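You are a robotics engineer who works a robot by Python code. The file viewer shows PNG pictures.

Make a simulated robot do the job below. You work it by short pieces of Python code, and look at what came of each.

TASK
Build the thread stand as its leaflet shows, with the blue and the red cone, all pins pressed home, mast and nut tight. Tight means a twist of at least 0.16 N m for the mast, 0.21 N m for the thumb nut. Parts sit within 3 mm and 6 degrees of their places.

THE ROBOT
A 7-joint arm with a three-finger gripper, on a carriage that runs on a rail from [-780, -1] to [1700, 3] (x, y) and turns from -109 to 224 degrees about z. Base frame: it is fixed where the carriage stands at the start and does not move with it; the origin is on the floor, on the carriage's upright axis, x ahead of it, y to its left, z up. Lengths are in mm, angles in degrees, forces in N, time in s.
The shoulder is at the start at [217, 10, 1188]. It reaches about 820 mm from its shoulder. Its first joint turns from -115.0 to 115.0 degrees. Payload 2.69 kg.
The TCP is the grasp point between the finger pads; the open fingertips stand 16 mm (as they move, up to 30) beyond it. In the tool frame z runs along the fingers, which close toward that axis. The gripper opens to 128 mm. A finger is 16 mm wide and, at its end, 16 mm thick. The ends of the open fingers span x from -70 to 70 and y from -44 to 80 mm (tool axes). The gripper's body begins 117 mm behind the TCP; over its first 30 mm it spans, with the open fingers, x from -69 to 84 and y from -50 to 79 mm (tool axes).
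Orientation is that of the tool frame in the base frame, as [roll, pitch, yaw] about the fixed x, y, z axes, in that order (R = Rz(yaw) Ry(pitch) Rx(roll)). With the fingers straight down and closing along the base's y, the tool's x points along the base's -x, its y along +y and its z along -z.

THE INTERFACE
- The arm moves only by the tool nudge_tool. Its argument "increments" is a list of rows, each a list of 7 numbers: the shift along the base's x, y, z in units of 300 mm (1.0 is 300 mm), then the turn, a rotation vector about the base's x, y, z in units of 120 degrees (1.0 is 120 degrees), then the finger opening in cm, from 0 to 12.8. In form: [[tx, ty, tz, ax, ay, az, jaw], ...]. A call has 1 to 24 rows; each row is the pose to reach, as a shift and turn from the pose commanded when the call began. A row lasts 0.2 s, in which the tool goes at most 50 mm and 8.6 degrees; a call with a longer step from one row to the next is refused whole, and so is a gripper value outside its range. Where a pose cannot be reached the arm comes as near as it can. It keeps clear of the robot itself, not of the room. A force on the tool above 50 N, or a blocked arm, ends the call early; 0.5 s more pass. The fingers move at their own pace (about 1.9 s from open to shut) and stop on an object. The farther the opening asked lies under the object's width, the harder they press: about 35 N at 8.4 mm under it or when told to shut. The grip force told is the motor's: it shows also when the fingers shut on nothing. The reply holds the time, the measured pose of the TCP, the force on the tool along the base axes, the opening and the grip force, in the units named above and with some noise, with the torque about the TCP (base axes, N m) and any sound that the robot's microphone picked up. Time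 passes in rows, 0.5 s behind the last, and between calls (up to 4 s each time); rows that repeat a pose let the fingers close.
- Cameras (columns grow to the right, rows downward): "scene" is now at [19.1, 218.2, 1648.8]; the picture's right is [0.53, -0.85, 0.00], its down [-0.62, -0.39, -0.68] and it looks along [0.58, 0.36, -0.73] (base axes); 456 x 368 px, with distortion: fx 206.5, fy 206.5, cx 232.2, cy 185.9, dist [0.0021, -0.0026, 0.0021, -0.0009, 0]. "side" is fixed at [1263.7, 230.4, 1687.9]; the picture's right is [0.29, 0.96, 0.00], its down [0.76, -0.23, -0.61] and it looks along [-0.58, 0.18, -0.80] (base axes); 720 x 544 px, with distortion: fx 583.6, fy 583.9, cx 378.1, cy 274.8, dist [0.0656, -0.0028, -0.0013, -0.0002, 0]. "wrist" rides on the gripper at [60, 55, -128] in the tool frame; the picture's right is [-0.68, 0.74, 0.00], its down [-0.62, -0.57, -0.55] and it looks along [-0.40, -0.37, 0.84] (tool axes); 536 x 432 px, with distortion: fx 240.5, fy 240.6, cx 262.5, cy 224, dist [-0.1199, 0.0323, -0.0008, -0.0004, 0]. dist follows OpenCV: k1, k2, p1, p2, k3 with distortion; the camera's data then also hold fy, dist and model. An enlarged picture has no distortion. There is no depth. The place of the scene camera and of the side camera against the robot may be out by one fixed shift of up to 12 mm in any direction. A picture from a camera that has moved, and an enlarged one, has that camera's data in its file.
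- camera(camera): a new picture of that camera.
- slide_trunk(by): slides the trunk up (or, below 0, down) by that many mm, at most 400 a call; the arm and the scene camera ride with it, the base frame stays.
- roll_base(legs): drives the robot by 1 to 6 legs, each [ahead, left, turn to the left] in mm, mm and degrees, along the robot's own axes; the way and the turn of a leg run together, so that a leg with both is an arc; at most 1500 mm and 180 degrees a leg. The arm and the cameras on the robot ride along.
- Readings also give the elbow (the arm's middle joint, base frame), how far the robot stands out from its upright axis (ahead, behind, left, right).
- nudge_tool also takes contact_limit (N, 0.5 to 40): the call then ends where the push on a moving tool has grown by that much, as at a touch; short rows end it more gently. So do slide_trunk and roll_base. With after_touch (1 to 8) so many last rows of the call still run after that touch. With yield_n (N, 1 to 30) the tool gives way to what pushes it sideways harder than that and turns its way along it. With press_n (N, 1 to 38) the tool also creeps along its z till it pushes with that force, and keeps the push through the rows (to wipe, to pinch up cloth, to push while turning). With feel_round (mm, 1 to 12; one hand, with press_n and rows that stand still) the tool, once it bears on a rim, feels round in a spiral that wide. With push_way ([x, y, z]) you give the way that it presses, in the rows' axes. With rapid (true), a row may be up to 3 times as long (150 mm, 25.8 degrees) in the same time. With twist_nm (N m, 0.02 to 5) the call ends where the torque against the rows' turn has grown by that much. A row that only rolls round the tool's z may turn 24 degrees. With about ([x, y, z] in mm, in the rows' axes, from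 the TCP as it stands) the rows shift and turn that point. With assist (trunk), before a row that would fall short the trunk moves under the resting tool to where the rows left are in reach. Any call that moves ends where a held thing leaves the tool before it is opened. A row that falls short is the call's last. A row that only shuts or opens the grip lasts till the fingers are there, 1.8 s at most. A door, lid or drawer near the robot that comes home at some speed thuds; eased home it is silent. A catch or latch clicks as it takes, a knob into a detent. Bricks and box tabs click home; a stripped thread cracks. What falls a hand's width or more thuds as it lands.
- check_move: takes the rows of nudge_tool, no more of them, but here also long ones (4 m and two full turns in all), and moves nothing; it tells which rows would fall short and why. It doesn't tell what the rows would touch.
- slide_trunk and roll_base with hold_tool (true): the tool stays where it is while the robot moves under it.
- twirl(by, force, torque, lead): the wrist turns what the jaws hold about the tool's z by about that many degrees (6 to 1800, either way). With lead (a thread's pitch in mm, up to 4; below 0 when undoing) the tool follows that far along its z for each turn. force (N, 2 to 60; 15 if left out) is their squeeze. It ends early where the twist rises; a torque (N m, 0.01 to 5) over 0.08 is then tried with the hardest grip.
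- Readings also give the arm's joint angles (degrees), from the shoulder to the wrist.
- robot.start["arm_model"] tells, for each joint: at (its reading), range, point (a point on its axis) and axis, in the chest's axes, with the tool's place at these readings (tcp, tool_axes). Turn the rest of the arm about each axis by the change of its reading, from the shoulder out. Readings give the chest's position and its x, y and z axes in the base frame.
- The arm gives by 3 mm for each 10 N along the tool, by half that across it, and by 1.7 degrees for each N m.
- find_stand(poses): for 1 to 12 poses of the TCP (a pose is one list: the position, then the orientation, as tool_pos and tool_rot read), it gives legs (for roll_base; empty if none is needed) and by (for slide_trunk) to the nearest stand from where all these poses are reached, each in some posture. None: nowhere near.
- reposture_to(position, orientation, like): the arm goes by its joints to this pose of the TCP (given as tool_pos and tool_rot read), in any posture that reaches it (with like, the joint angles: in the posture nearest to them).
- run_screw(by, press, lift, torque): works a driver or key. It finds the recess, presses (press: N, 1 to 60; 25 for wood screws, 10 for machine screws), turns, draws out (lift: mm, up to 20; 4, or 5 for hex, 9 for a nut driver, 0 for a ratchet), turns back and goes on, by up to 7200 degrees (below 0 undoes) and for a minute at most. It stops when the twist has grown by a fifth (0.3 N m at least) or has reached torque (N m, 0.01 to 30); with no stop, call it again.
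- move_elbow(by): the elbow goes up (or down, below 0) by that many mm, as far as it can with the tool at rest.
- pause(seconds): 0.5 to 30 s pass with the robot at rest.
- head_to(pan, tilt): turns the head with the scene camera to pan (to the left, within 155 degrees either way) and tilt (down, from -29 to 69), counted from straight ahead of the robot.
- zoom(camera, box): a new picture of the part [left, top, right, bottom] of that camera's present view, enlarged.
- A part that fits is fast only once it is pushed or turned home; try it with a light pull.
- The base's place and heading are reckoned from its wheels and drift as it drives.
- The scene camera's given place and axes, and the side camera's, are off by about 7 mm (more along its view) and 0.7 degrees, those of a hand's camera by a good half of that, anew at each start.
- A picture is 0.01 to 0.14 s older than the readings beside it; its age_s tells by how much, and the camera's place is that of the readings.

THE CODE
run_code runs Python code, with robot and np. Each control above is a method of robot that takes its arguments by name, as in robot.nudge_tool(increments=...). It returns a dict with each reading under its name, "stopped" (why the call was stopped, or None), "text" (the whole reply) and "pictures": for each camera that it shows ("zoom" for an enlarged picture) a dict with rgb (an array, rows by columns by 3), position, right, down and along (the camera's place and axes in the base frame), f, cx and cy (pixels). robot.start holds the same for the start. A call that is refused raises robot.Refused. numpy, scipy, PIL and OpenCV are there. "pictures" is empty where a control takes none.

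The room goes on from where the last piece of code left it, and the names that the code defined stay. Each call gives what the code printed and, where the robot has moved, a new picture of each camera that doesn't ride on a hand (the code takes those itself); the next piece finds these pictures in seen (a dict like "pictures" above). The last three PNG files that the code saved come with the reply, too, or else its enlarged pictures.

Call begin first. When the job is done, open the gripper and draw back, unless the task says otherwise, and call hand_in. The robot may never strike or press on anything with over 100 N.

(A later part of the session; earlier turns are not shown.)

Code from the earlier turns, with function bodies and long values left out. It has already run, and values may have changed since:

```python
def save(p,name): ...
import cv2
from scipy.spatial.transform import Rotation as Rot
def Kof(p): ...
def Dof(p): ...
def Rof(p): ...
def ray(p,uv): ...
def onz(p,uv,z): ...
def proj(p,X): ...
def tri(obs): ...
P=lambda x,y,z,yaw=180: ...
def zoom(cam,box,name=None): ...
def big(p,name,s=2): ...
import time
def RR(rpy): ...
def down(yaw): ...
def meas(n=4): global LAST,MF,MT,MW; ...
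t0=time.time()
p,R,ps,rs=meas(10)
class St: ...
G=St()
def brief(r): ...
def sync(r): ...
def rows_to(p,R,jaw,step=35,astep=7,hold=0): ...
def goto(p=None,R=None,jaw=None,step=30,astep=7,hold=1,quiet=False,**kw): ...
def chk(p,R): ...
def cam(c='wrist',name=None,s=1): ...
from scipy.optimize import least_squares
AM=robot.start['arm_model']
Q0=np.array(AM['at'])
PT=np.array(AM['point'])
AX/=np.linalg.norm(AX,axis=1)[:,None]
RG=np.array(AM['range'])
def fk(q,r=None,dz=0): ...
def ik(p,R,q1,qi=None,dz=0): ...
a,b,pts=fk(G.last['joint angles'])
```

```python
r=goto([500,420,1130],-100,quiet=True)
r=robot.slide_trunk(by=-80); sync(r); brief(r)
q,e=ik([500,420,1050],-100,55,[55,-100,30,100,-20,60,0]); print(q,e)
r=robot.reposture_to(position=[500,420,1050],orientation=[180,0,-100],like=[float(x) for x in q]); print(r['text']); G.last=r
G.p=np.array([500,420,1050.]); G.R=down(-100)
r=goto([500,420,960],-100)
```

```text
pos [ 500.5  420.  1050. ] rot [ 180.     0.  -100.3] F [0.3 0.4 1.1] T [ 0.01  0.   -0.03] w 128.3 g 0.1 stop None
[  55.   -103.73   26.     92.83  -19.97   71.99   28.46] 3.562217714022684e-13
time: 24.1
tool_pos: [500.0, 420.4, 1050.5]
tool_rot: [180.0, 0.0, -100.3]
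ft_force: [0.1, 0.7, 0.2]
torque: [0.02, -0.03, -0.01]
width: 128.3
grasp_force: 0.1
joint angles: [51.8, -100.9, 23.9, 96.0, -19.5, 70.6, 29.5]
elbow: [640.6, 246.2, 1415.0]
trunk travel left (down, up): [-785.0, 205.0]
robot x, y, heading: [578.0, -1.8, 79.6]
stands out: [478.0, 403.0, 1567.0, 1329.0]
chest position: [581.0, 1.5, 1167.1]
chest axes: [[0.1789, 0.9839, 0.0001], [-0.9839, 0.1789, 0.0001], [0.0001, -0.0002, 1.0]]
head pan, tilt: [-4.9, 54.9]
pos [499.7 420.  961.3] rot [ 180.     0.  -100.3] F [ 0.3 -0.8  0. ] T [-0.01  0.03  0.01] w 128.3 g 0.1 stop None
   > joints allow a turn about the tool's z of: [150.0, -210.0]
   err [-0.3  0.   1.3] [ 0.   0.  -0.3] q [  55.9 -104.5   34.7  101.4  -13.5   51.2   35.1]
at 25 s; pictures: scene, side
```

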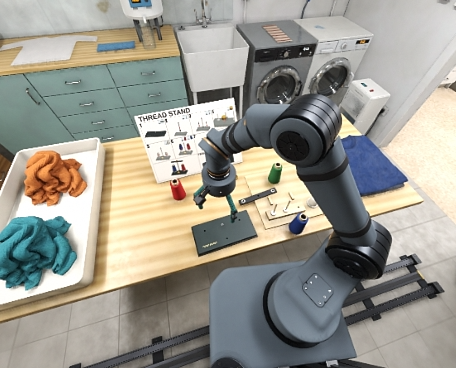

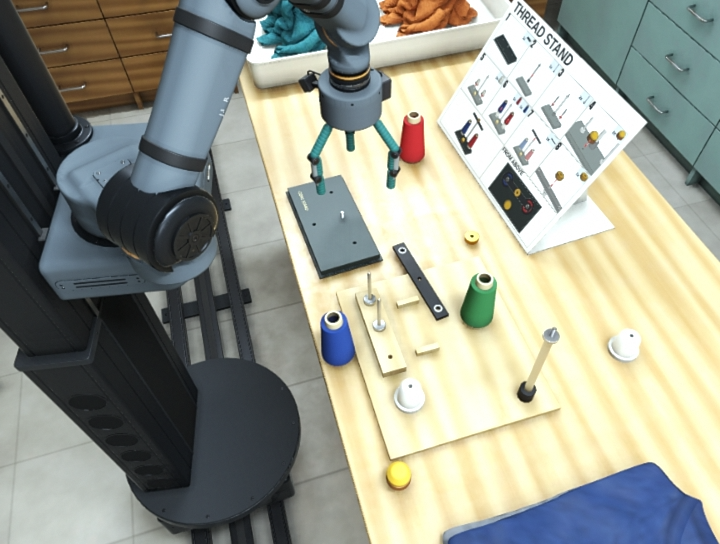

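```python
G.R=down(-100.3)
V=[]
for (x,y,z,yaw) in [(480,390,960,-100),(480,390,900,-100),(480,390,900,-40),(490,400,960,20),(480,390,900,20),(470,410,1000,-50),(480,390,900,-160),(490,380,980,-190),(480,390,900,-220),(480,390,900,-280),(480,400,990,-280)]:
    # turn in pieces below 180 degrees
    cur=G.R.as_euler('xyz',degrees=True)[2]
    r=goto([x,y,z],yaw,quiet=True,hold=2)
    if r['stopped']: break
    V.append(cam('wrist')); print(G.log[-1][1],G.log[-1][2],np.array(r['joint angles']))
def sheet(ps,name,cols=3,s=1):
    ims=[np.asarray(p['rgb'] if isinstance(p,dict) else p).astype(np.uint8) for p in ps]
    h=max(i.shape[0] for i in ims);w=max(i.shape[1] for i in ims);n=len(ims);rows=(n+cols-1)//cols
    S=np.zeros((rows*h,cols*w,3),np.uint8)
    for k,i in enumerate(ims): S[k//cols*h:k//cols*h+i.shape[0],k%cols*w:k%cols*w+i.shape[1]]=i
    big({'rgb':S},name,s)
sheet(V,'a.png',4,0.8)
```

```text
[ 0.  -0.4  0.4] [-0.  -0.   0.1] [  58.4 -112.1   34.3  102.5  -13.2   50.3   40. ]
[0.7 0.1 0.4] [-0.  -0.   0.1] [  60.  -113.3   43.   103.4  -10.    39.1   42.7]
[ 0.6  1.1 -1.3] [ 0.08 -0.06  0.2 ] [  54.1 -108.2   41.1  108.1   -9.1   35.7  -15.6]
[ 0.1 -0.8 -0.6] [-0.03  0.09  0.5 ] [ 45.5 -98.4  29.3 112.7 -11.5  44.1 -79.2]
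[-0.3  0.  -1.2] [ 0.03 -0.09  0.2 ] [  47.  -102.2   38.3  113.7   -8.5   32.5  -73.4]
[0.5 0.6 0.1] [0.36 0.04 0.4 ] [  46.  -100.    27.4  102.9  -15.5   57.8  -12.1]
[ 1.  -1.  -0.8] [-0.28 -0.1   0.1 ] [  63.3 -116.    44.   100.3  -10.6   41.7  101.4]
[0.  1.2 0. ] [0.13 0.18 0.5 ] [  65.3 -117.6   32.   100.6  -14.6   55.2  126.9]
[ 1.1  1.1 -0.3] [ 0.08 -0.06  0.1 ] [  69.  -120.7   45.6   96.3  -11.6   44.3  159.9]
OFF [0.3 1.3 1.1] [-0.4   0.55 38.9 ]
pos [480.3 391.3 901.1] rot [-179.4    0.3  118.9] F [ 0.7  0.4 -0.5] T [0.02 0.04 0.  ] w 128.3 g 0.1 stop None
   > out of reach, approached as far as the arm can: row 4 (row 4: joint 2, 7 at its end (1 is at the shoulder); short by 2.0 mm and 5.0 degrees)
   > joints allow a turn about the tool's z of: [0.0, -360.0]
[ 1.1  1.1 -0.3] [ 0.08 -0.06  0.1 ] [  88.8 -135.5   52.8   79.9  -13.9   55.4  172.2]
OFF [1.3 1.3 0.4] [-0.4   0.55 38.9 ]
pos [481.3 401.3 990.4] rot [-179.4    0.3  118.9] F [ 0.5  0.6 -0.2] T [-0.01 -0.03  0.03] w 128.3 g 0.1 stop None
   > mean force: [0.27, -0.28, 0.99]
   > joints allow a turn about the tool's z of: [0.0, -350.0]
[ 1.1  1.1 -0.3] [ 0.08 -0.06  0.1 ] [  78.8 -127.    40.7   80.   -18.5   69.8  169.5]
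at 45 s; pictures: scene, side, a.png
```

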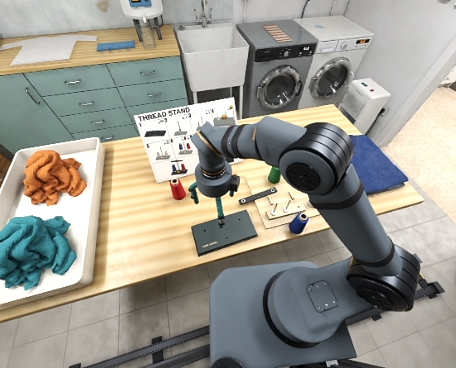

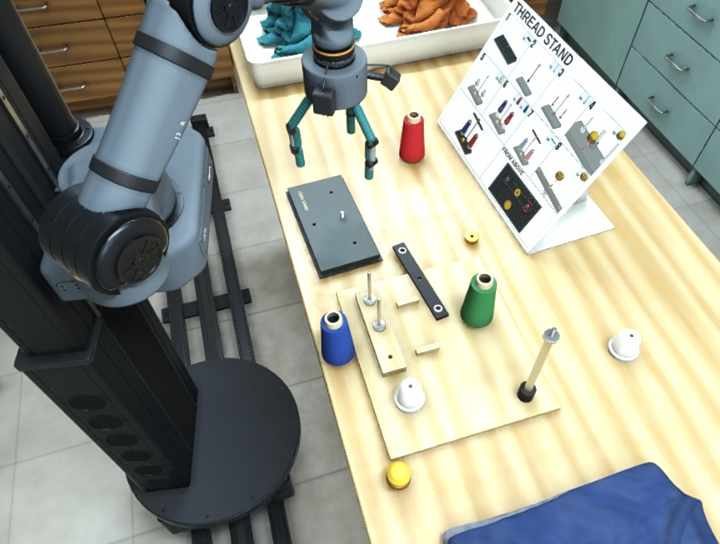

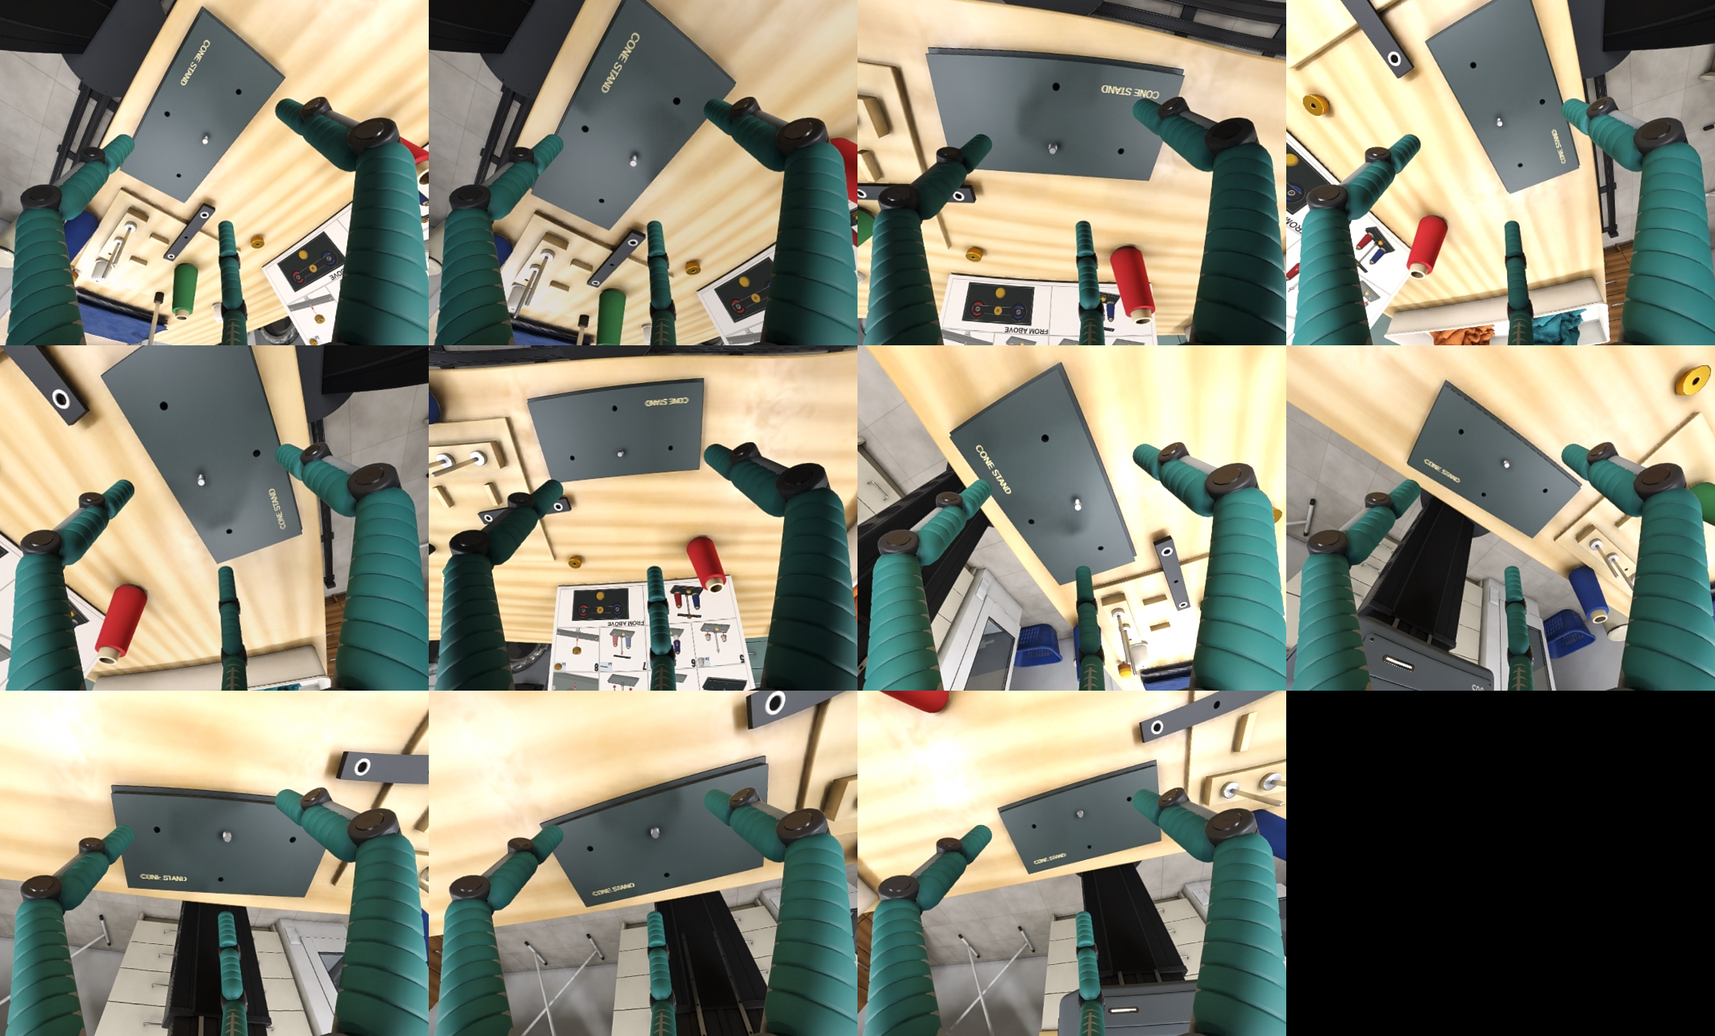

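```python
sync(G.last)
r=goto([480,400,1000],-170,quiet=True); r=goto([480,400,1000],-80)
def blob(p,uv,win=12,thr=0.55):
    g=np.asarray(p['rgb']).astype(float).mean(2); H,Wd=g.shape
    u,v=int(round(uv[0])),int(round(uv[1]))
    if u<win or v<win or u>Wd-win-1 or v>H-win-1: return None
    sub=g[v-win:v+win+1,u-win:u+win+1]; bg=np.median(sub)
    m=(sub<bg*thr).astype(np.uint8); n,lab,st,cen=cv2.connectedComponentsWithStats(m)
    best=None
    for k in range(1,n):
        x,y,w,h,a=st[k]
        if x==0 or y==0 or x+w==2*win+1 or y+h==2*win+1 or a<4: continue
        d=np.hypot(*(cen[k]-win))
        if best is None or d<best[0]: best=(d,k)
    if best is None: return None
    mk=cv2.dilate((lab==best[1]).astype(np.uint8),np.ones((3,3)))>0
    ring=(cv2.dilate(mk.astype(np.uint8),np.ones((3,3)))>0)&~mk
    bg=np.median(sub[ring]); lo=np.percentile(sub[lab==best[1]],60)
    w=np.clip((bg-sub)/(bg-lo),0,1)*mk
    yy,xx=np.mgrid[:2*win+1,:2*win+1]
    return np.array([(w*xx).sum()/w.sum()+u-win,(w*yy).sum()/w.sum()+v-win,w.sum()])
X0={'A':[410,396,837],'B':[553,406,836],'C':[485,343.6,836]}
OBS=[]
for i,p in enumerate(V):
    for k,X in X0.items():
        uv=proj(p,X)[0]; b=blob(p,uv,16)
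        if b is not None: OBS.append((i,k,b[:2]))
        print(i,k,uv,b)
# nominal hand-eye from the data
for p in V[:3]:
    tp,tR=p['tool']; print(tR.inv().apply(p['position']-tp),(tR.inv()*Rot.from_matrix(Rof(p))).as_rotvec(degrees=True))
```

```text
pos [479.8 400.5 999.9] rot [180.    0.2 -79.9] F [ 0.5 -0.9 -0.9] T [ 0.05  0.01 -0.01] w 128.3 g 0.1 stop None
   > joints allow a turn about the tool's z of: [160.0, -190.0]
   err [-0.2  0.5 -0.1] [0.2  0.03 0.1 ] q [  53.3 -106.7   28.6  100.9  -15.9   58.9   17.2]
0 A [312.07 109.01] None
0 B [236.96 213.82] None
0 C [224.4  136.92] None
1 A [327.68 118.02] None
1 B [231.85 244.29] None
1 C [214.24 153.22] None
2 A [340.5  197.86] [328.88 188.83  46.14]
2 B [178.34 188.1 ] None
2 C [265.21 123.86] None
3 A [290.6  217.04] [292.04 206.2   25.66]
3 B [232.14 102.17] None
3 C [314.96 143.27] None
4 A [282.68 243.12] [286.13 232.29  37.29]
4 B [202.66 102.43] None
4 C [312.02 154.24] None
5 A [312.64 133.85] [301.83 128.02  28.18]
5 B [193.58 146.85] None
5 C [245.86  87.08] None
6 A [233.27  94.63] None
6 B [306.03 238.43] None
6 C [217.56 203.63] None
7 A [210.21  94.43] None
7 B [318.19 168.33] None
7 C [240.44 174.08] [246.32 186.3   23.82]
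8 A [178.44 163.9 ] None
8 B [349.87 173.74] None
8 C [260.75 225.87] None
9 A [183.03 191.25] None
9 B [347.66 141.15] None
9 C [279.11 222.46] None
10 A [207.53 166.61] [220.24 169.27  24.09]
10 B [324.16 130.08] None
10 C [276.84 190.88] [289.43 195.    19.14]
[  61.12   55.32 -127.2 ] [-16.85 -38.23 127.95]
[  60.31   54.75 -125.4 ] [-16.63 -38.19 127.94]
[  60.56   55.27 -127.6 ] [-16.85 -38.15 128.06]
at 51 s; pictures: scene, side
```

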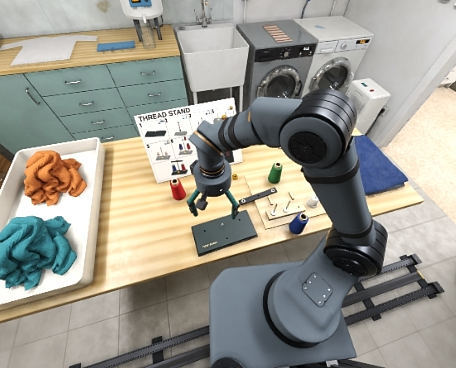

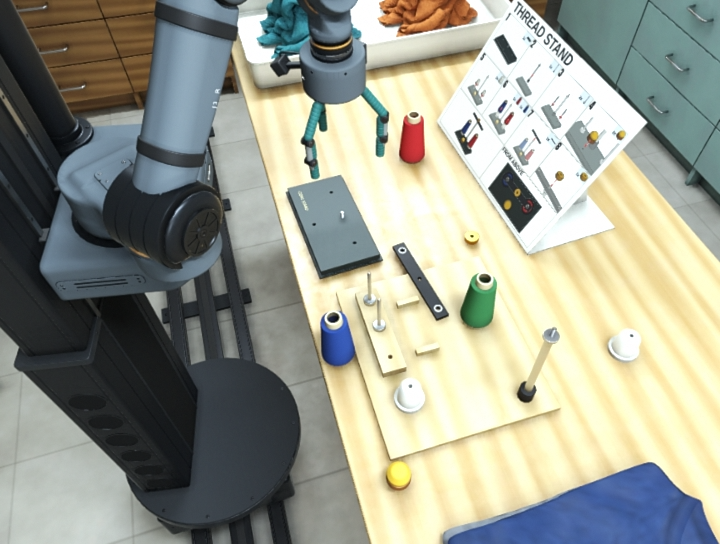

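```python
XA,e=tri([(V[i],uv) for i,k,uv in OBS if k=='A']); print(XA,e)
d=XA-X0['A']; X0={k:np.array(v)+d for k,v in X0.items()}
OBS=[]
for i,p in enumerate(V):
    for k,X in X0.items():
        uv=proj(p,X)[0]; b=blob(p,uv,14)
        if b is not None: OBS.append((i,k,b[:2]))
print(len(OBS))
for k in X0: print(k,*tri([(V[i],uv) for i,kk,uv in OBS if kk==k]))
for p in V[:9]:
    tp,tR=p['cmd']; print(tR.inv().apply(p['position']-tp),(tR.inv()*Rot.from_matrix(Rof(p))).as_rotvec(degrees=True))
def corr(p,x):
    q=dict(p); R=Rof(p); q['position']=np.array(p['position'])+R@x[:3]; R2=R@Rot.from_rotvec(x[3:6],degrees=True).as_matrix()
    q['right'],q['down'],q['along']=R2.T; return q
keys=list(X0)
def res(x):
    Vc=[corr(p,x) for p in V]
    out=[(proj(Vc[i],x[6+3*keys.index(k):9+3*keys.index(k)])[0]-uv) for i,k,uv in OBS]
    return np.r_[np.ravel(out),x[:3]/4*0.5,x[3:6]/0.4*0.5]
s=least_squares(res,np.r_[np.zeros(6),np.ravel([X0[k] for k in keys])]); print(s.x, np.sqrt(np.mean(s.fun[:-6]**2)))
print(np.sqrt(np.diag(np.linalg.inv(s.jac.T@s.jac)))*np.sqrt(np.mean(s.fun[:-6]**2)))
print(s.fun[:-6].reshape(-1,2).T)
```

```text
[423.38 388.86 837.95] [0.33, 1.0, 1.43, 0.19, 0.91]
32
A [423.39 388.98 837.55] [1.04, 0.54, 0.4, 0.79, 1.67, 0.26, 1.29, 1.25, 1.13, 2.2, 0.75]
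B [570.25 396.6  835.13] [0.24, 1.15, 5.43, 1.15, 1.92, 1.1, 1.67, 1.12, 0.74, 0.77]
C [499.44 334.28 837.48] [1.0, 0.21, 0.47, 0.45, 1.7, 0.5, 0.95, 1.28, 1.28, 2.0, 0.54]
[  61.61   55.14 -127.6 ] [-16.87 -38.2  127.86]
[  60.19   53.97 -125.8 ] [-16.65 -38.16 127.85]
[  60.5    54.06 -126.2 ] [-16.85 -38.2  127.83]
[  59.56   54.77 -126.7 ] [-16.66 -38.21 127.65]
[  58.22   55.24 -126.4 ] [-16.73 -38.32 127.87]
[  60.02   54.02 -125.9 ] [-17.21 -38.36 127.55]
[  59.8    55.29 -126.1 ] [-16.67 -38.57 127.84]
[  59.29   53.52 -126.7 ] [-16.84 -37.92 127.68]
[  58.56   54.38 -126.  ] [-16.78 -38.18 127.92]
[ -1.82   2.81  -0.67   0.24   0.37  -0.17 424.13 388.64 842.09 569.02 396.8  839.51 499.43 335.05 842.2 ] 1.1294028210230276
[1.52 5.14 7.56 0.32 0.49 0.62 0.91 0.8  9.29 1.3  1.2  9.3  0.87 0.92 9.29]
[[ 0.13  0.16  0.94  0.21 -0.19  0.39  0.38  3.06  0.59  1.03  1.12  0.93 -0.52 -0.22 -0.83 -0.14 -0.27 -0.02 -0.76 -1.14 -0.61 -0.34 -0.6  -0.44
  -0.72 -0.35 -0.55 -0.93 -0.43 -0.24  0.39 -0.04]
 [ 1.12 -0.3   0.83  0.15 -0.86  0.1   0.11  5.78  0.25  0.28 -1.16  0.22 -1.13 -3.1  -1.32 -0.21 -1.17 -0.34  0.58 -0.36  0.45  0.74  0.52  0.65
   0.37  0.05  0.97 -1.91 -1.49  0.39 -0.14  0.54]]
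at 51 s; pictures: none, as the robot has not moved
```

```python
OBS=[o for o in OBS if not (o[0]==2 and o[1]=='B') and o[0]<9]
HEt=np.array([59.8,54.5,-126.4]); HER=Rot.from_rotvec([-16.8,-38.2,127.8],degrees=True)
def tool_from_cam(p):
    R=Rot.from_matrix(Rof(p))*HER.inv(); return np.array(p['position'])-R.apply(HEt),R
def withpose(p,tp,tR,x):
    q=dict(p); q['position']=tp+tR.apply(HEt+x[:3]); R2=(tR*Rot.from_rotvec(x[3:6],degrees=True)*HER).as_matrix(); q['right'],q['down'],q['along']=R2.T; return q
def mix(p,w):
    ps=[p['cmd'],p['tool'],tool_from_cam(p)]
    w=np.array(w,float)/sum(w)
    return sum(a*b[0] for a,b in zip(w,ps)),Rot.concatenate([b[1] for b in ps]).mean(weights=w)
for w in ([1,0,0],[0,1,0],[0,0,1],[0,1,1],[1,1,1],[3,1,1]):
    TP=[mix(p,w) for p in V]
    def res(x):
        Vc=[withpose(p,*tp,x) for p,tp in zip(V,TP)]
        out=[(proj(Vc[i],x[6+3*keys.index(k):9+3*keys.index(k)])[0]-uv) for i,k,uv in OBS]
        return np.r_[np.ravel(out),x[:3]/4*0.3,x[3:6]/0.4*0.3]
    s=least_squares(res,np.r_[np.zeros(6),np.ravel([X0[k] for k in keys])]); print(w,s.x, np.sqrt(np.mean(s.fun[:-6]**2)))
```

```text
[1, 0, 0] [  1.28  -4.22  -0.    -0.43  -0.45  -0.88 424.47 388.86 842.03 567.4  398.6  841.83 499.81 336.14 841.57] 0.3667509846909491
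[0, 1, 0] [ -0.15  -1.94  -8.06  -0.14  -0.38   0.36 425.11 390.05 850.1  567.57 397.26 850.57 499.29 336.24 850.36] 0.644645014442252
[0, 0, 1] [  2.46  -1.99  -1.99  -0.21  -0.42  -0.63 423.25 388.6  839.47 568.85 397.92 840.05 499.95 334.47 839.69] 0.547427148013248
[0, 1, 1] [  1.02  -2.09  -3.55  -0.19  -0.38  -0.14 424.26 389.33 843.55 568.1  397.59 844.05 499.6  335.43 843.78] 0.46777738755623294
[1, 1, 1] [  1.03  -2.84  -0.79  -0.27  -0.4   -0.38 424.36 389.18 841.57 567.82 397.91 841.84 499.65 335.7  841.57] 0.3188580536598547
[3, 1, 1] [  1.09  -3.41   0.31  -0.34  -0.41  -0.57 424.42 389.06 841.02 567.63 398.18 841.1  499.71 335.89 840.84] 0.2667007214344755
at 51 s; pictures: none, as the robot has not moved
```

```python
V=V[:9]
for (pos,tilt,yaw) in [([480,400,950],[25,0,0],-80),([480,390,930],[-22,0,0],-50),([500,390,930],[0,25,0],-120),([490,390,930],[0,-25,0],-100),([495,390,880],[0,0,0],-80),([495,390,880],[0,0,0],-10)]:
    R=Rot.from_rotvec(tilt,degrees=True)*down(yaw)
    c=robot.check_move(increments=[[float(x) for x in list((np.array(pos)-G.p)/300)+list((R*G.R.inv()).as_rotvec(degrees=True)/120)+[12.8]]])
    print(c['text'])
    if 'every row' not in c['text']: continue
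    r=goto(pos,R,quiet=True,hold=2); print(G.log[-1][1],G.log[-1][2],np.array(r['joint angles']))
    if r['stopped']: break
    V.append(cam('wrist'))
r=goto([495,400,1000],-80)
sheet(V[9:],'a.png',3,0.8)
```

```text
every row is in reach
[-1.1 -1.5 -0.9] [-0.25  0.26 -0.17] [  74.  -136.4   33.5  115.4  -60.    28.1   82.8]
every row is in reach
[ 0.3  0.2 -0.1] [-0.11  0.08 -0.19] [ 25.2 -68.9  39.5 106.6  -1.9  62.6 -34.5]
every row is in reach
[0.8 0.3 1.3] [ 0.   -0.21 -0.24] [ 56.2 -90.2  31.4 128.5  61.   28.4 -17.6]
every row is in reach
[-0.7  0.8 -0.2] [-0.01 -0.03 -0.12] [ -3.5 -60.5  32.  127.5 -34.5  50.3  69.1]
every row is in reach
[-1.8  1.2  0.2] [0.03 0.41 0.1 ] [ 14.2 -65.   32.1 140.4  -0.3   8.4  26.6]
every row is in reach
[-0.8  0.4 -0.3] [-0.26  0.25 -0.1 ] [ 20.5 -72.6  34.  136.2  -1.2  11.4 -42.6]
pos [ 494.5  399.9 1000.3] rot [179.8  -0.1 -80.2] F [0.  0.5 0.1] T [ 0.   -0.02 -0.02] w 128.3 g 0.0 stop None
   > joints allow a turn about the tool's z of: [160.0, -190.0]
   err [-0.5 -0.1  0.3] [-0.13  0.18 -0.2 ] q [ 13.5 -62.6   9.6 132.3 -11.   44.3  17.2]
at 67 s; pictures: scene, side, a.png
```

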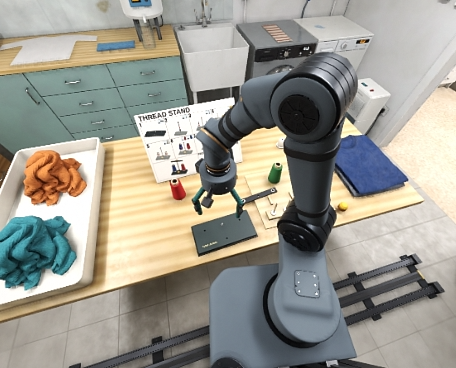

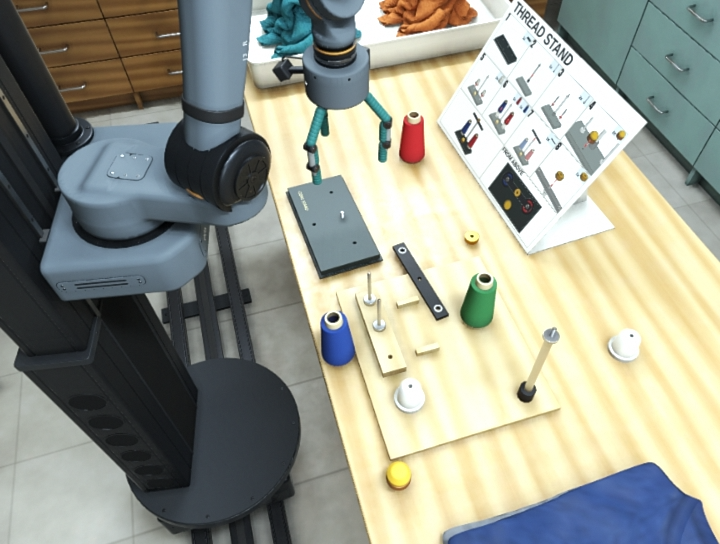

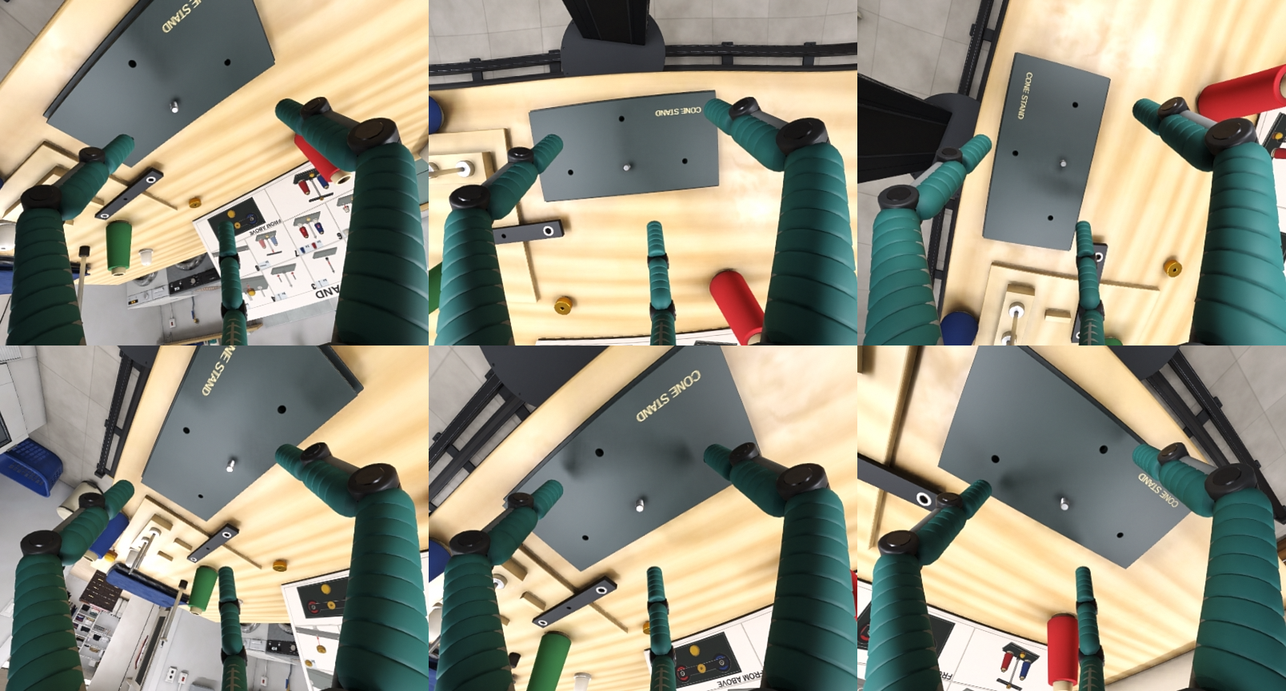

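```python
X0={k:s.x[6+3*i:9+3*i] for i,k in enumerate(keys)}; HX=s.x[:6].copy()
for i in range(9,len(V)):
    for k,X in X0.items():
        uv=proj(withpose(V[i],*mix(V[i],[1,1,1]),HX),X)[0]; b=blob(V[i],uv,12)
        if b is not None: OBS.append((i,k,b[:2]))
print(len(OBS))
# groups: cmd offset per group
grp=[0]*9+[1]*(len(V)-9)
TR=[mix(p,[0,1,1]) for p in V]
off=[np.mean([TR[i][0]-V[i]['cmd'][0] for i in range(len(V)) if grp[i]==g],0) for g in (0,1)]
offr=[np.mean([(TR[i][1]*V[i]['cmd'][1].inv()).as_rotvec(degrees=True) for i in range(len(V)) if grp[i]==g],0) for g in (0,1)]
print(off,offr)
for wc in (1,0.8,0.6,0.4):
    TP=[]
    for i,p in enumerate(V):
        cp=p['cmd'][0]+off[grp[i]]; cR=Rot.from_rotvec([0,0,offr[grp[i]][2]],degrees=True)*p['cmd'][1]
        TP.append((wc*cp+(1-wc)*TR[i][0],Rot.concatenate([cR,TR[i][1]]).mean(weights=[wc,1-wc])))
    def res(x):
        Vc=[withpose(p,*tp,x) for p,tp in zip(V,TP)]
        out=[(proj(Vc[i],x[6+3*keys.index(k):9+3*keys.index(k)])[0]-uv) for i,k,uv in OBS]
        return np.r_[np.ravel(out),x[:3]/4*0.3,x[3:6]/0.4*0.3]
    s=least_squares(res,np.r_[np.zeros(6),np.ravel([X0[k] for k in keys])],loss='soft_l1',f_scale=0.5); print(wc,s.x, np.sqrt(np.mean(s.fun[:-6]**2)))
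    if wc==0.8: HX=s.x[:6].copy(); XH={k:s.x[6+3*i:9+3*i] for i,k in enumerate(keys)}; VC=[withpose(p,*tp,HX) for p,tp in zip(V,TP)]; print(np.sqrt(np.diag(np.linalg.inv(s.jac.T@s.jac)))*0.35)
```

```text
43
[array([ 0.2 , -0.13, -0.17]), array([-0.5 , -0.5 ,  0.02])] [array([0.04, 0.01, 0.13]), array([-0.11,  0.14, -0.23])]
1 [ -0.09  -3.57  -0.19  -0.43  -0.22  -0.32 424.64 389.21 841.69 567.68 397.86 841.29 499.59 335.89 841.51] 0.48343642226754535
0.8 [ -0.01  -3.76   0.55  -0.41  -0.23  -0.46 424.78 389.04 841.36 567.47 397.96 841.01 499.7  336.   841.31] 0.409073600859354
[0.56 0.53 0.47 0.1  0.1  0.13 0.27 0.17 0.5  0.37 0.22 0.51 0.18 0.26 0.55]
0.6 [  0.02  -3.97   1.22  -0.41  -0.22  -0.59 424.9  388.88 840.99 567.32 398.08 840.66 499.82 336.09 841.03] 0.37386465801388286
0.4 [ -0.    -4.2    1.78  -0.43  -0.19  -0.73 424.99 388.71 840.58 567.23 398.24 840.22 499.94 336.15 840.66] 0.3860664354093513
at 67 s; pictures: none, as the robot has not moved
```

```python
G.p=G.p+off[1]; G.R=Rot.from_rotvec(offr[1]*[0.5,0.5,1],degrees=True)*G.R; G.n=6
def sync(r):
    G.p=np.array(r['tool_pos'],float); G.R=RR(r['tool_rot']); G.last=r; G.n=1
_goto=goto
def goto(p=None,R=None,jaw=None,upd=True,**kw):
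    n0=len(G.log); r=_goto(p,R,jaw,**kw)
    if len(G.log)>n0:
        if upd:
            _,e,er=G.log[-1]; G.n+=1; k=max(1/G.n,0.1)
            G.p=G.p+k*e; G.R=Rot.from_rotvec(k*er,degrees=True)*G.R
    elif not r['stopped']: sync(r)
    return r
def fixw(p):
    p['cmd']=(G.p.copy(),G.R); p['tool']=(np.array(G.last['tool_pos']),RR(G.last['tool_rot']))
    tp,tR=mix(p,[6,1,1] if G.n>3 else [2,1,1]); q=withpose(p,tp,tR,HX); q['tp']=tp; q['tR']=tR; return q
def wcam(name=None,s=2):
    q=fixw(robot.camera(camera='wrist')['pictures']['wrist']); G.W=q
    if name: big(q,name,s)
    return q
def wzoom(X,half=45,name=None,s=1):
    uv=proj(G.W,X)[0]; hx,hy=half,half*432/536
    u=np.clip(uv[0],hx,536-hx); v=np.clip(uv[1],hy,432-hy)
    q=fixw(zoom('wrist',[u-hx,v-hy,u+hx,v+hy]))
    if name: big(q,name,s)
    return q
r=goto([700,430,1000],-80,quiet=True)
r=goto([730,420,980],-130)
P1=wcam('a.png')
z1=wzoom([735,388,870],80,'b.png',2)
```

```text
pos [729.6 419.2 979.6] rot [ 179.9   -0.1 -130.1] F [-0.4  0.5  0.9] T [ 0.03 -0.01 -0.02] w 128.3 g 0.0 stop None
   > joints allow a turn about the tool's z of: [160.0, -200.0]
   err [-0.4 -0.8 -0.4] [-0.01  0.14 -0.1 ] q [ 39.5 -45.5  13.7 133.   -9.8  38.7  25.6]
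at 71 s; pictures: scene, side, a.png, b.png
```

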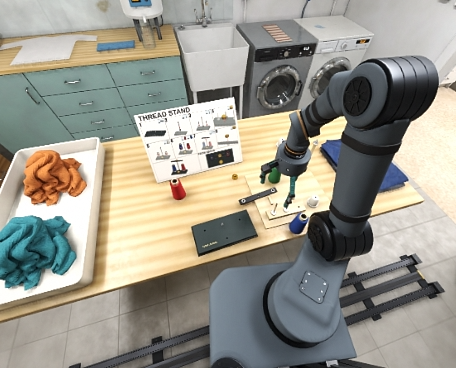

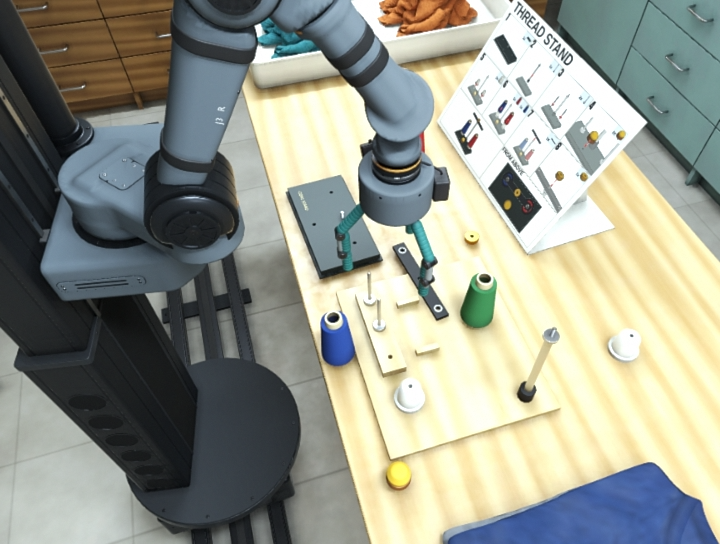

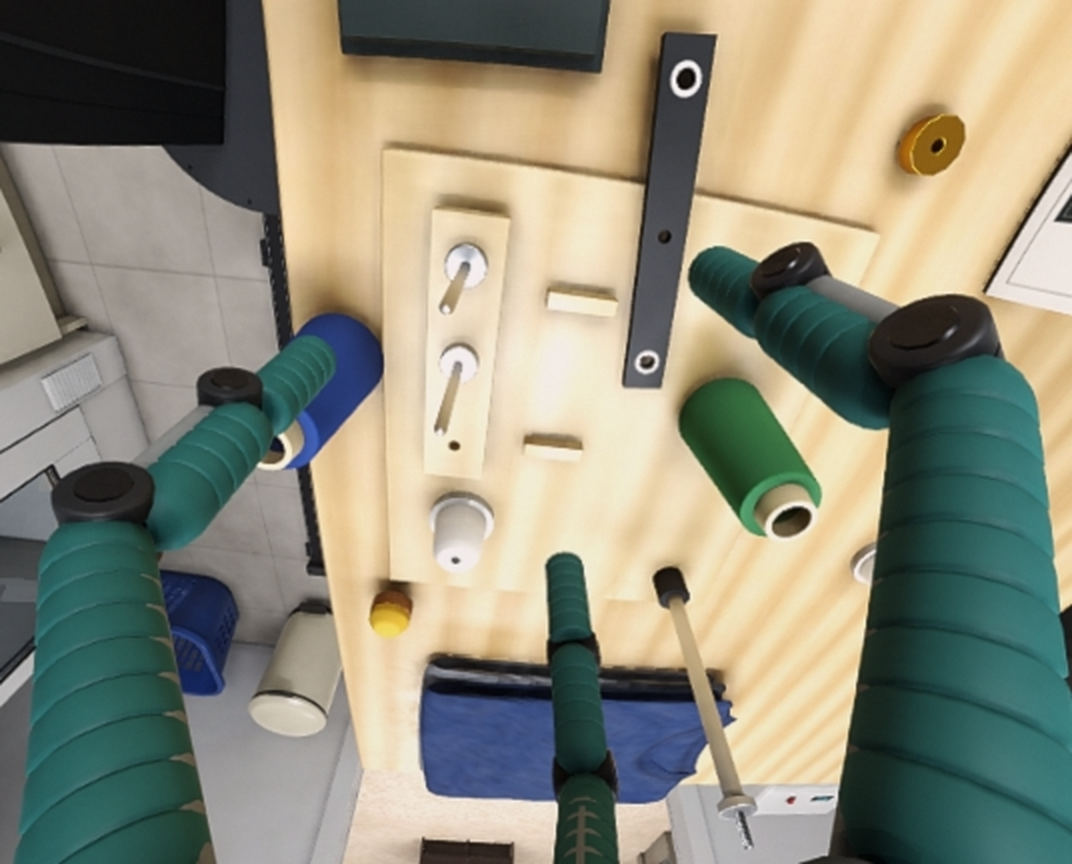

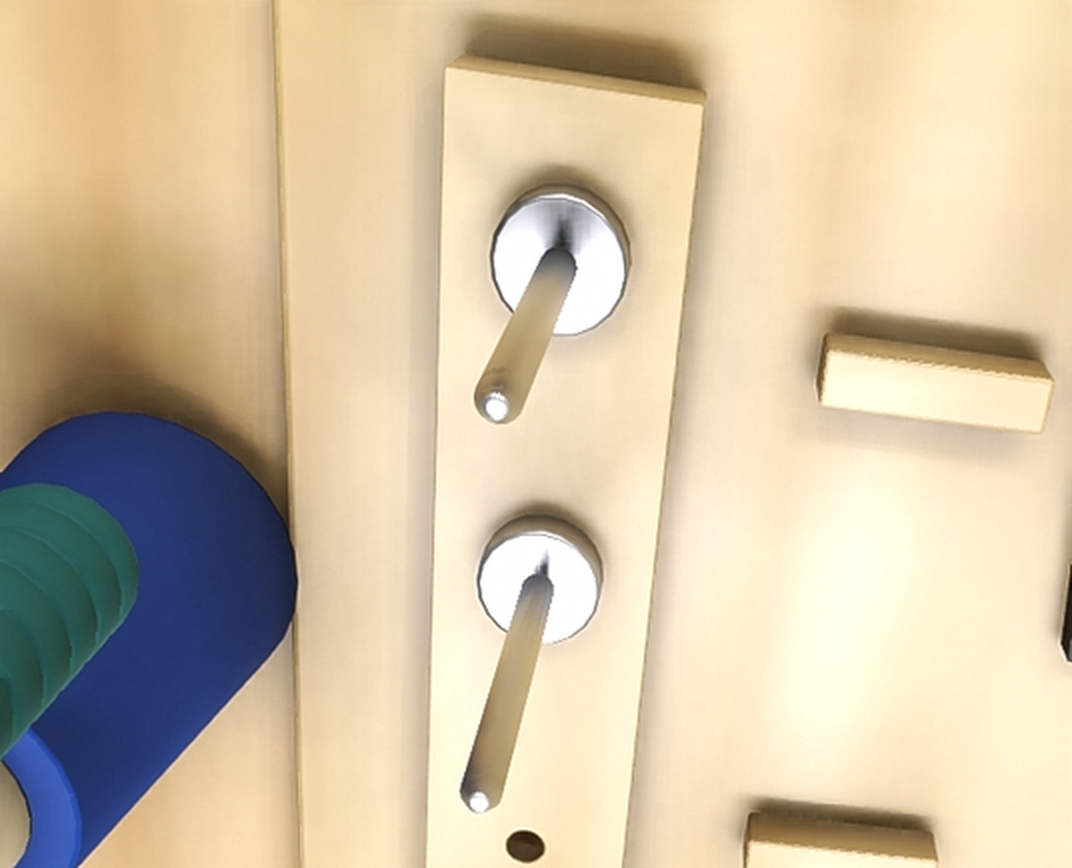

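```python
def U(x,y,s=2): return ((x+0.5)/s-0.5,(y+0.5)/s-0.5)
zbar1=wzoom([680,490,830],100); znut1=wzoom([611,622,830],40)
r=goto([720,450,985],-10)
P2=wcam('a.png')
z2=wzoom([735,388,870],80,'b.png',2)
zbar2=wzoom([680,490,830],100); znut2=wzoom([611,622,830],40)
sheet([zbar1,zbar2,znut1,znut2],'c.png',2,1)
```

```text
pos [721.4 451.  984.5] rot [179.9   0.   -9.7] F [ 0.1 -0.3  0. ] T [-0.01 -0.02 -0.01] w 128.3 g 0.1 stop None
   > joints allow a turn about the tool's z of: [280.0, -80.0]
   err [ 1.4  1.  -0.5] [-0.1   0.02  0.3 ] q [ 44.9 -55.1  19.  122.1 -11.8  45.2 -92.1]
at 75 s; pictures: scene, side, a.png, b.png, c.png
```

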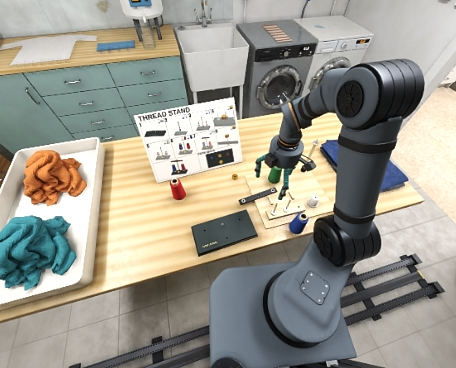

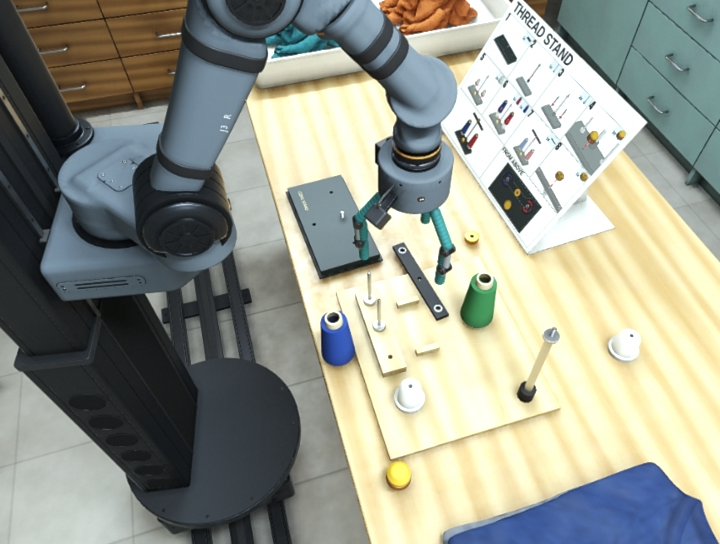

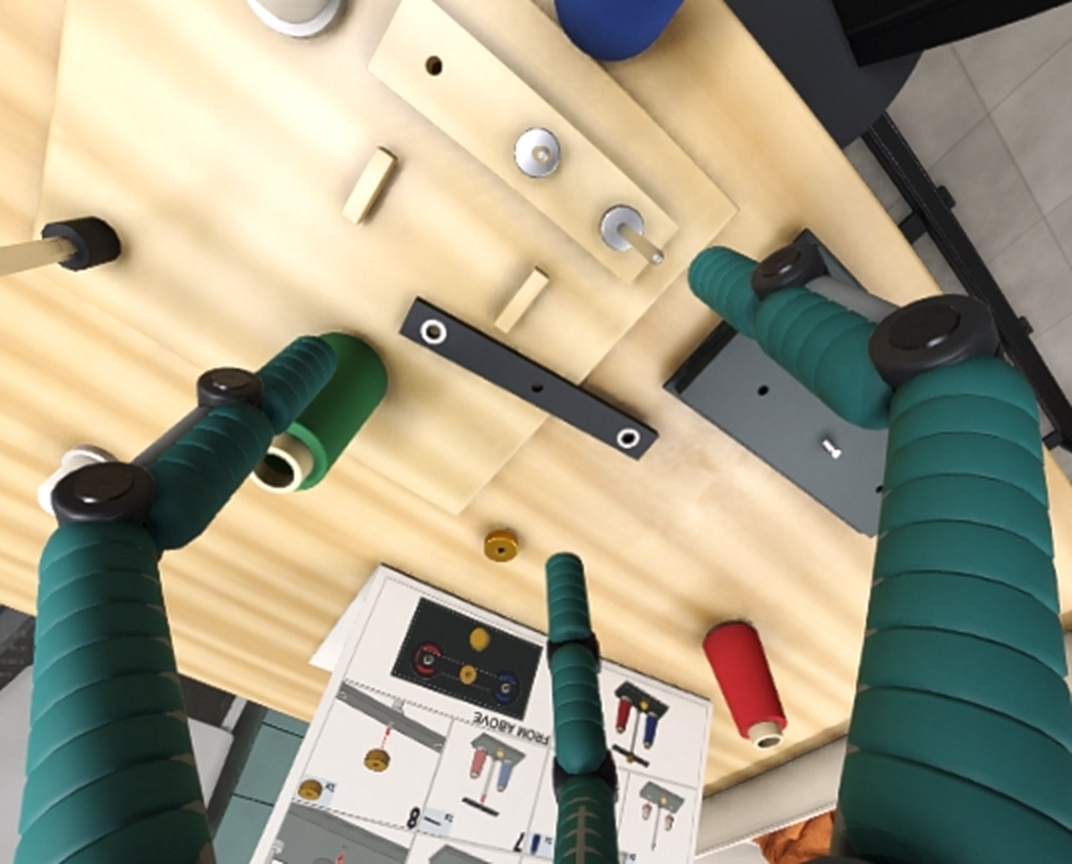

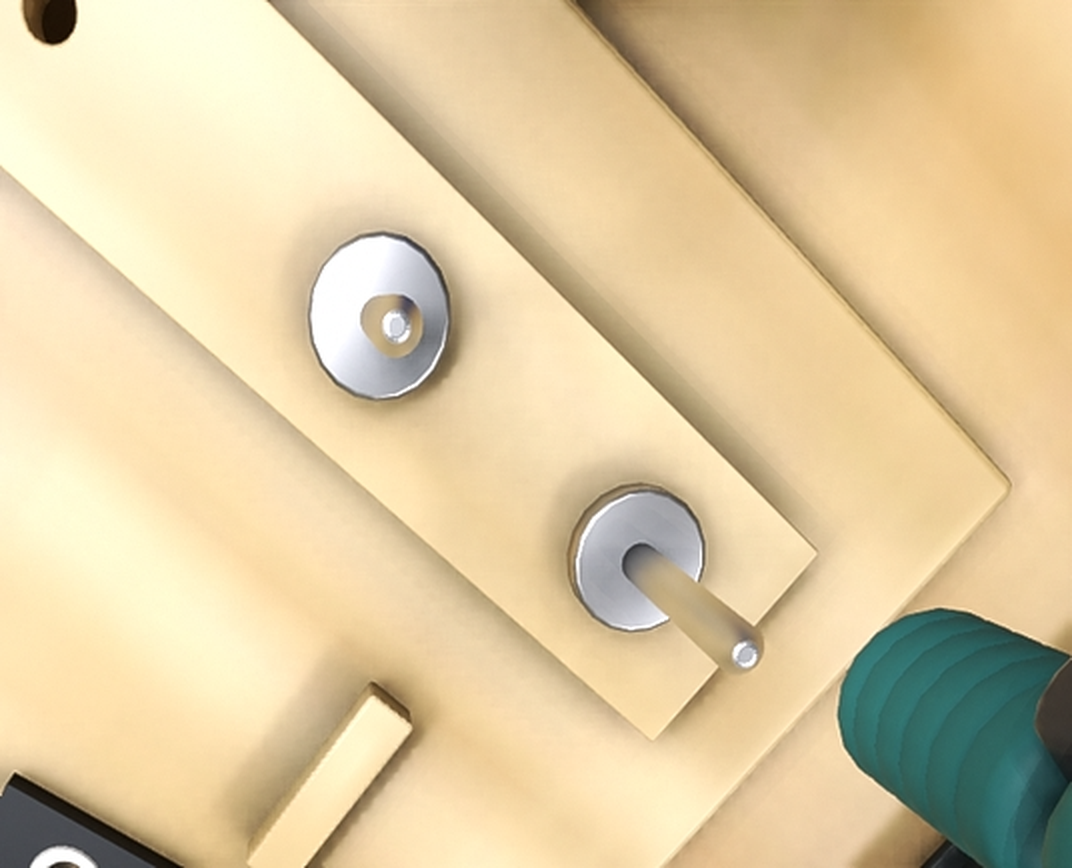

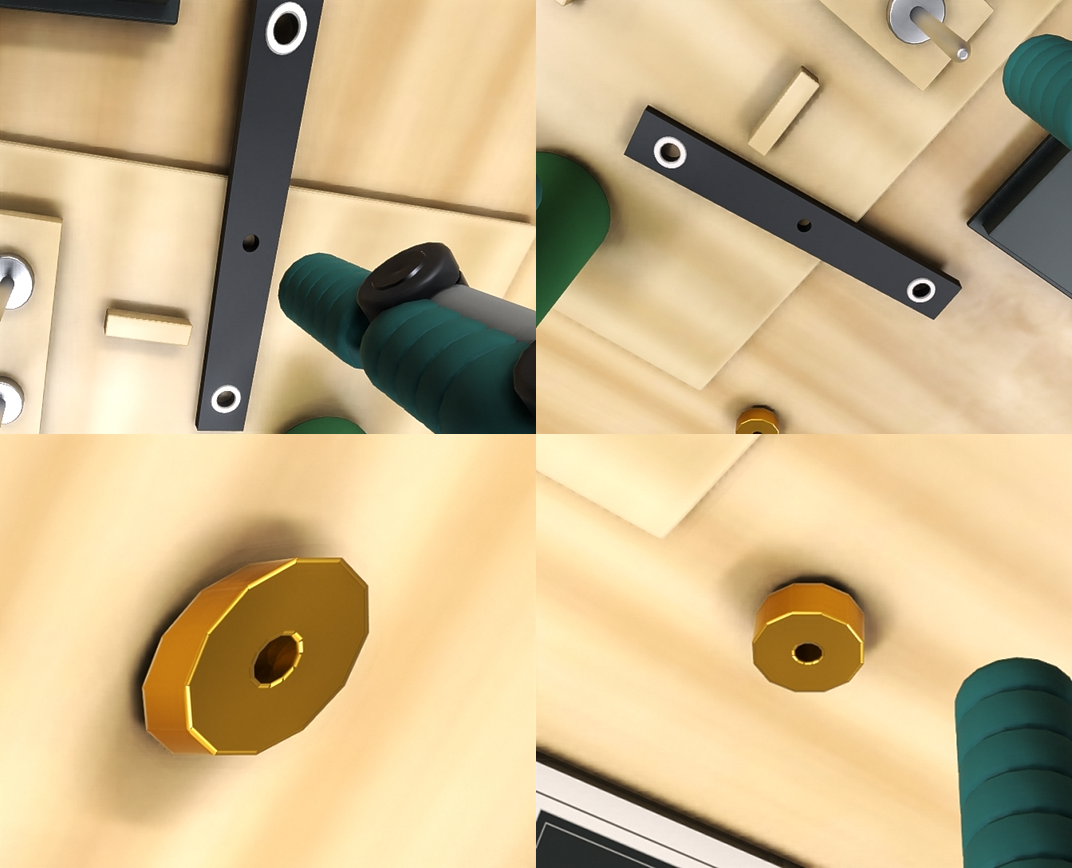

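```python
M={}
def T(name,*obs):
    X,e=tri(obs); M[name]=X; print(name,X,e); return X
T('pin1top',(z1,U(496,405)),(z2,U(744,654))); T('pin1col',(z1,U(559,265)),(z2,U(639,558)))
T('pin2top',(z1,U(479,801)),(z2,U(396,326))); T('pin2col',(z1,U(540,585)),(z2,U(379,315)))
T('blk1',(z1,U(445,68)),(z2,U(816,552))); T('blk2',(z1,U(703,103)),(z2,U(654,738)))
T('eye1',(zbar1,(286,28)),(zbar2,(921-536,290)));T('barc',(zbar1,(251,242)),(zbar2,(804-536,226)));T('eye2',(zbar1,(226,398)),(zbar2,(670-536,152)))
T('nut',(znut1,(277,659-434)),(znut2,(808-536,653-434)))
T('blkhole',(P1,U(454,445)),(P2,U(434,65)))
T('green',(P1,U(790,519)),(P2,U(274,470)))
T('trayc',(P1,U(384,148)),(P2,U(737,208)))
def dist(p,a,b,z): return np.linalg.norm(onz(p,a,z)-onz(p,b,z))
print('collar',dist(z2,U(309,315),U(451,315),M['pin2col'][2]),'rod',dist(z2,U(360,322),U(404,322),M['pin2col'][2]))
print('nut',dist(znut2,(752-536,653-434),(864-536,653-434),M['nut'][2]),'bar w',dist(zbar1,(226,240),(281,246),M['barc'][2]))
r=goto([760,450,1080],-60,quiet=True)
r=goto([900,480,1080],-110)
P3=wcam('a.png')
zm3=wzoom([941,577,1000],40); zmb3=wzoom([941,577,830],40); zh3=wzoom([898,400,860],40); zc3=wzoom([1007,347,840],40)
sheet([zm3,zmb3,zh3,zc3],'b.png',2,1)
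```

```text
pin1top [709.37 386.73 929.88] [0.4, 0.4]
pin1col [709.37 386.47 857.74] [0.08, 0.08]
pin2top [763.19 386.99 929.57] [0.26, 0.26]
pin2col [763.24 386.86 856.65] [0.18, 0.18]
blk1 [685.31 367.38 851.26] [0.14, 0.14]
blk2 [684.74 405.65 850.1 ] [0.11, 0.11]
eye1 [612.16 477.58 843.27] [0.2, 0.2]
barc [681.98 486.66 842.53] [0.13, 0.13]
eye2 [752.27 495.7  842.06] [0.22, 0.22]
nut [614.23 616.14 838.83] [0.24, 0.24]
blkhole [822.4  386.78 848.36] [0.13, 0.13]
green [782.38 554.19 940.49] [0.37, 0.37]
trayc [661.22 337.86 830.25] [0.05, 0.05]
collar 21.24049809222998 rod 6.5965436213127715
nut 26.804889919269407 bar w 23.972517960189172
pos [ 899.7  480.1 1080.8] rot [-179.9   -0.1 -109.7] F [-0.5 -0.6  0. ] T [-0.02 -0.02  0.01] w 128.3 g 0.0 stop None
   > joints allow a turn about the tool's z of: [220.0, -140.0]
   err [-0.3  0.1  0.8] [-0.13 -0.06  0.3 ] q [ 42.6 -23.5  23.   88.9 -23.1  80.7 -32.7]
at 79 s; pictures: scene, side, a.png, b.png
```

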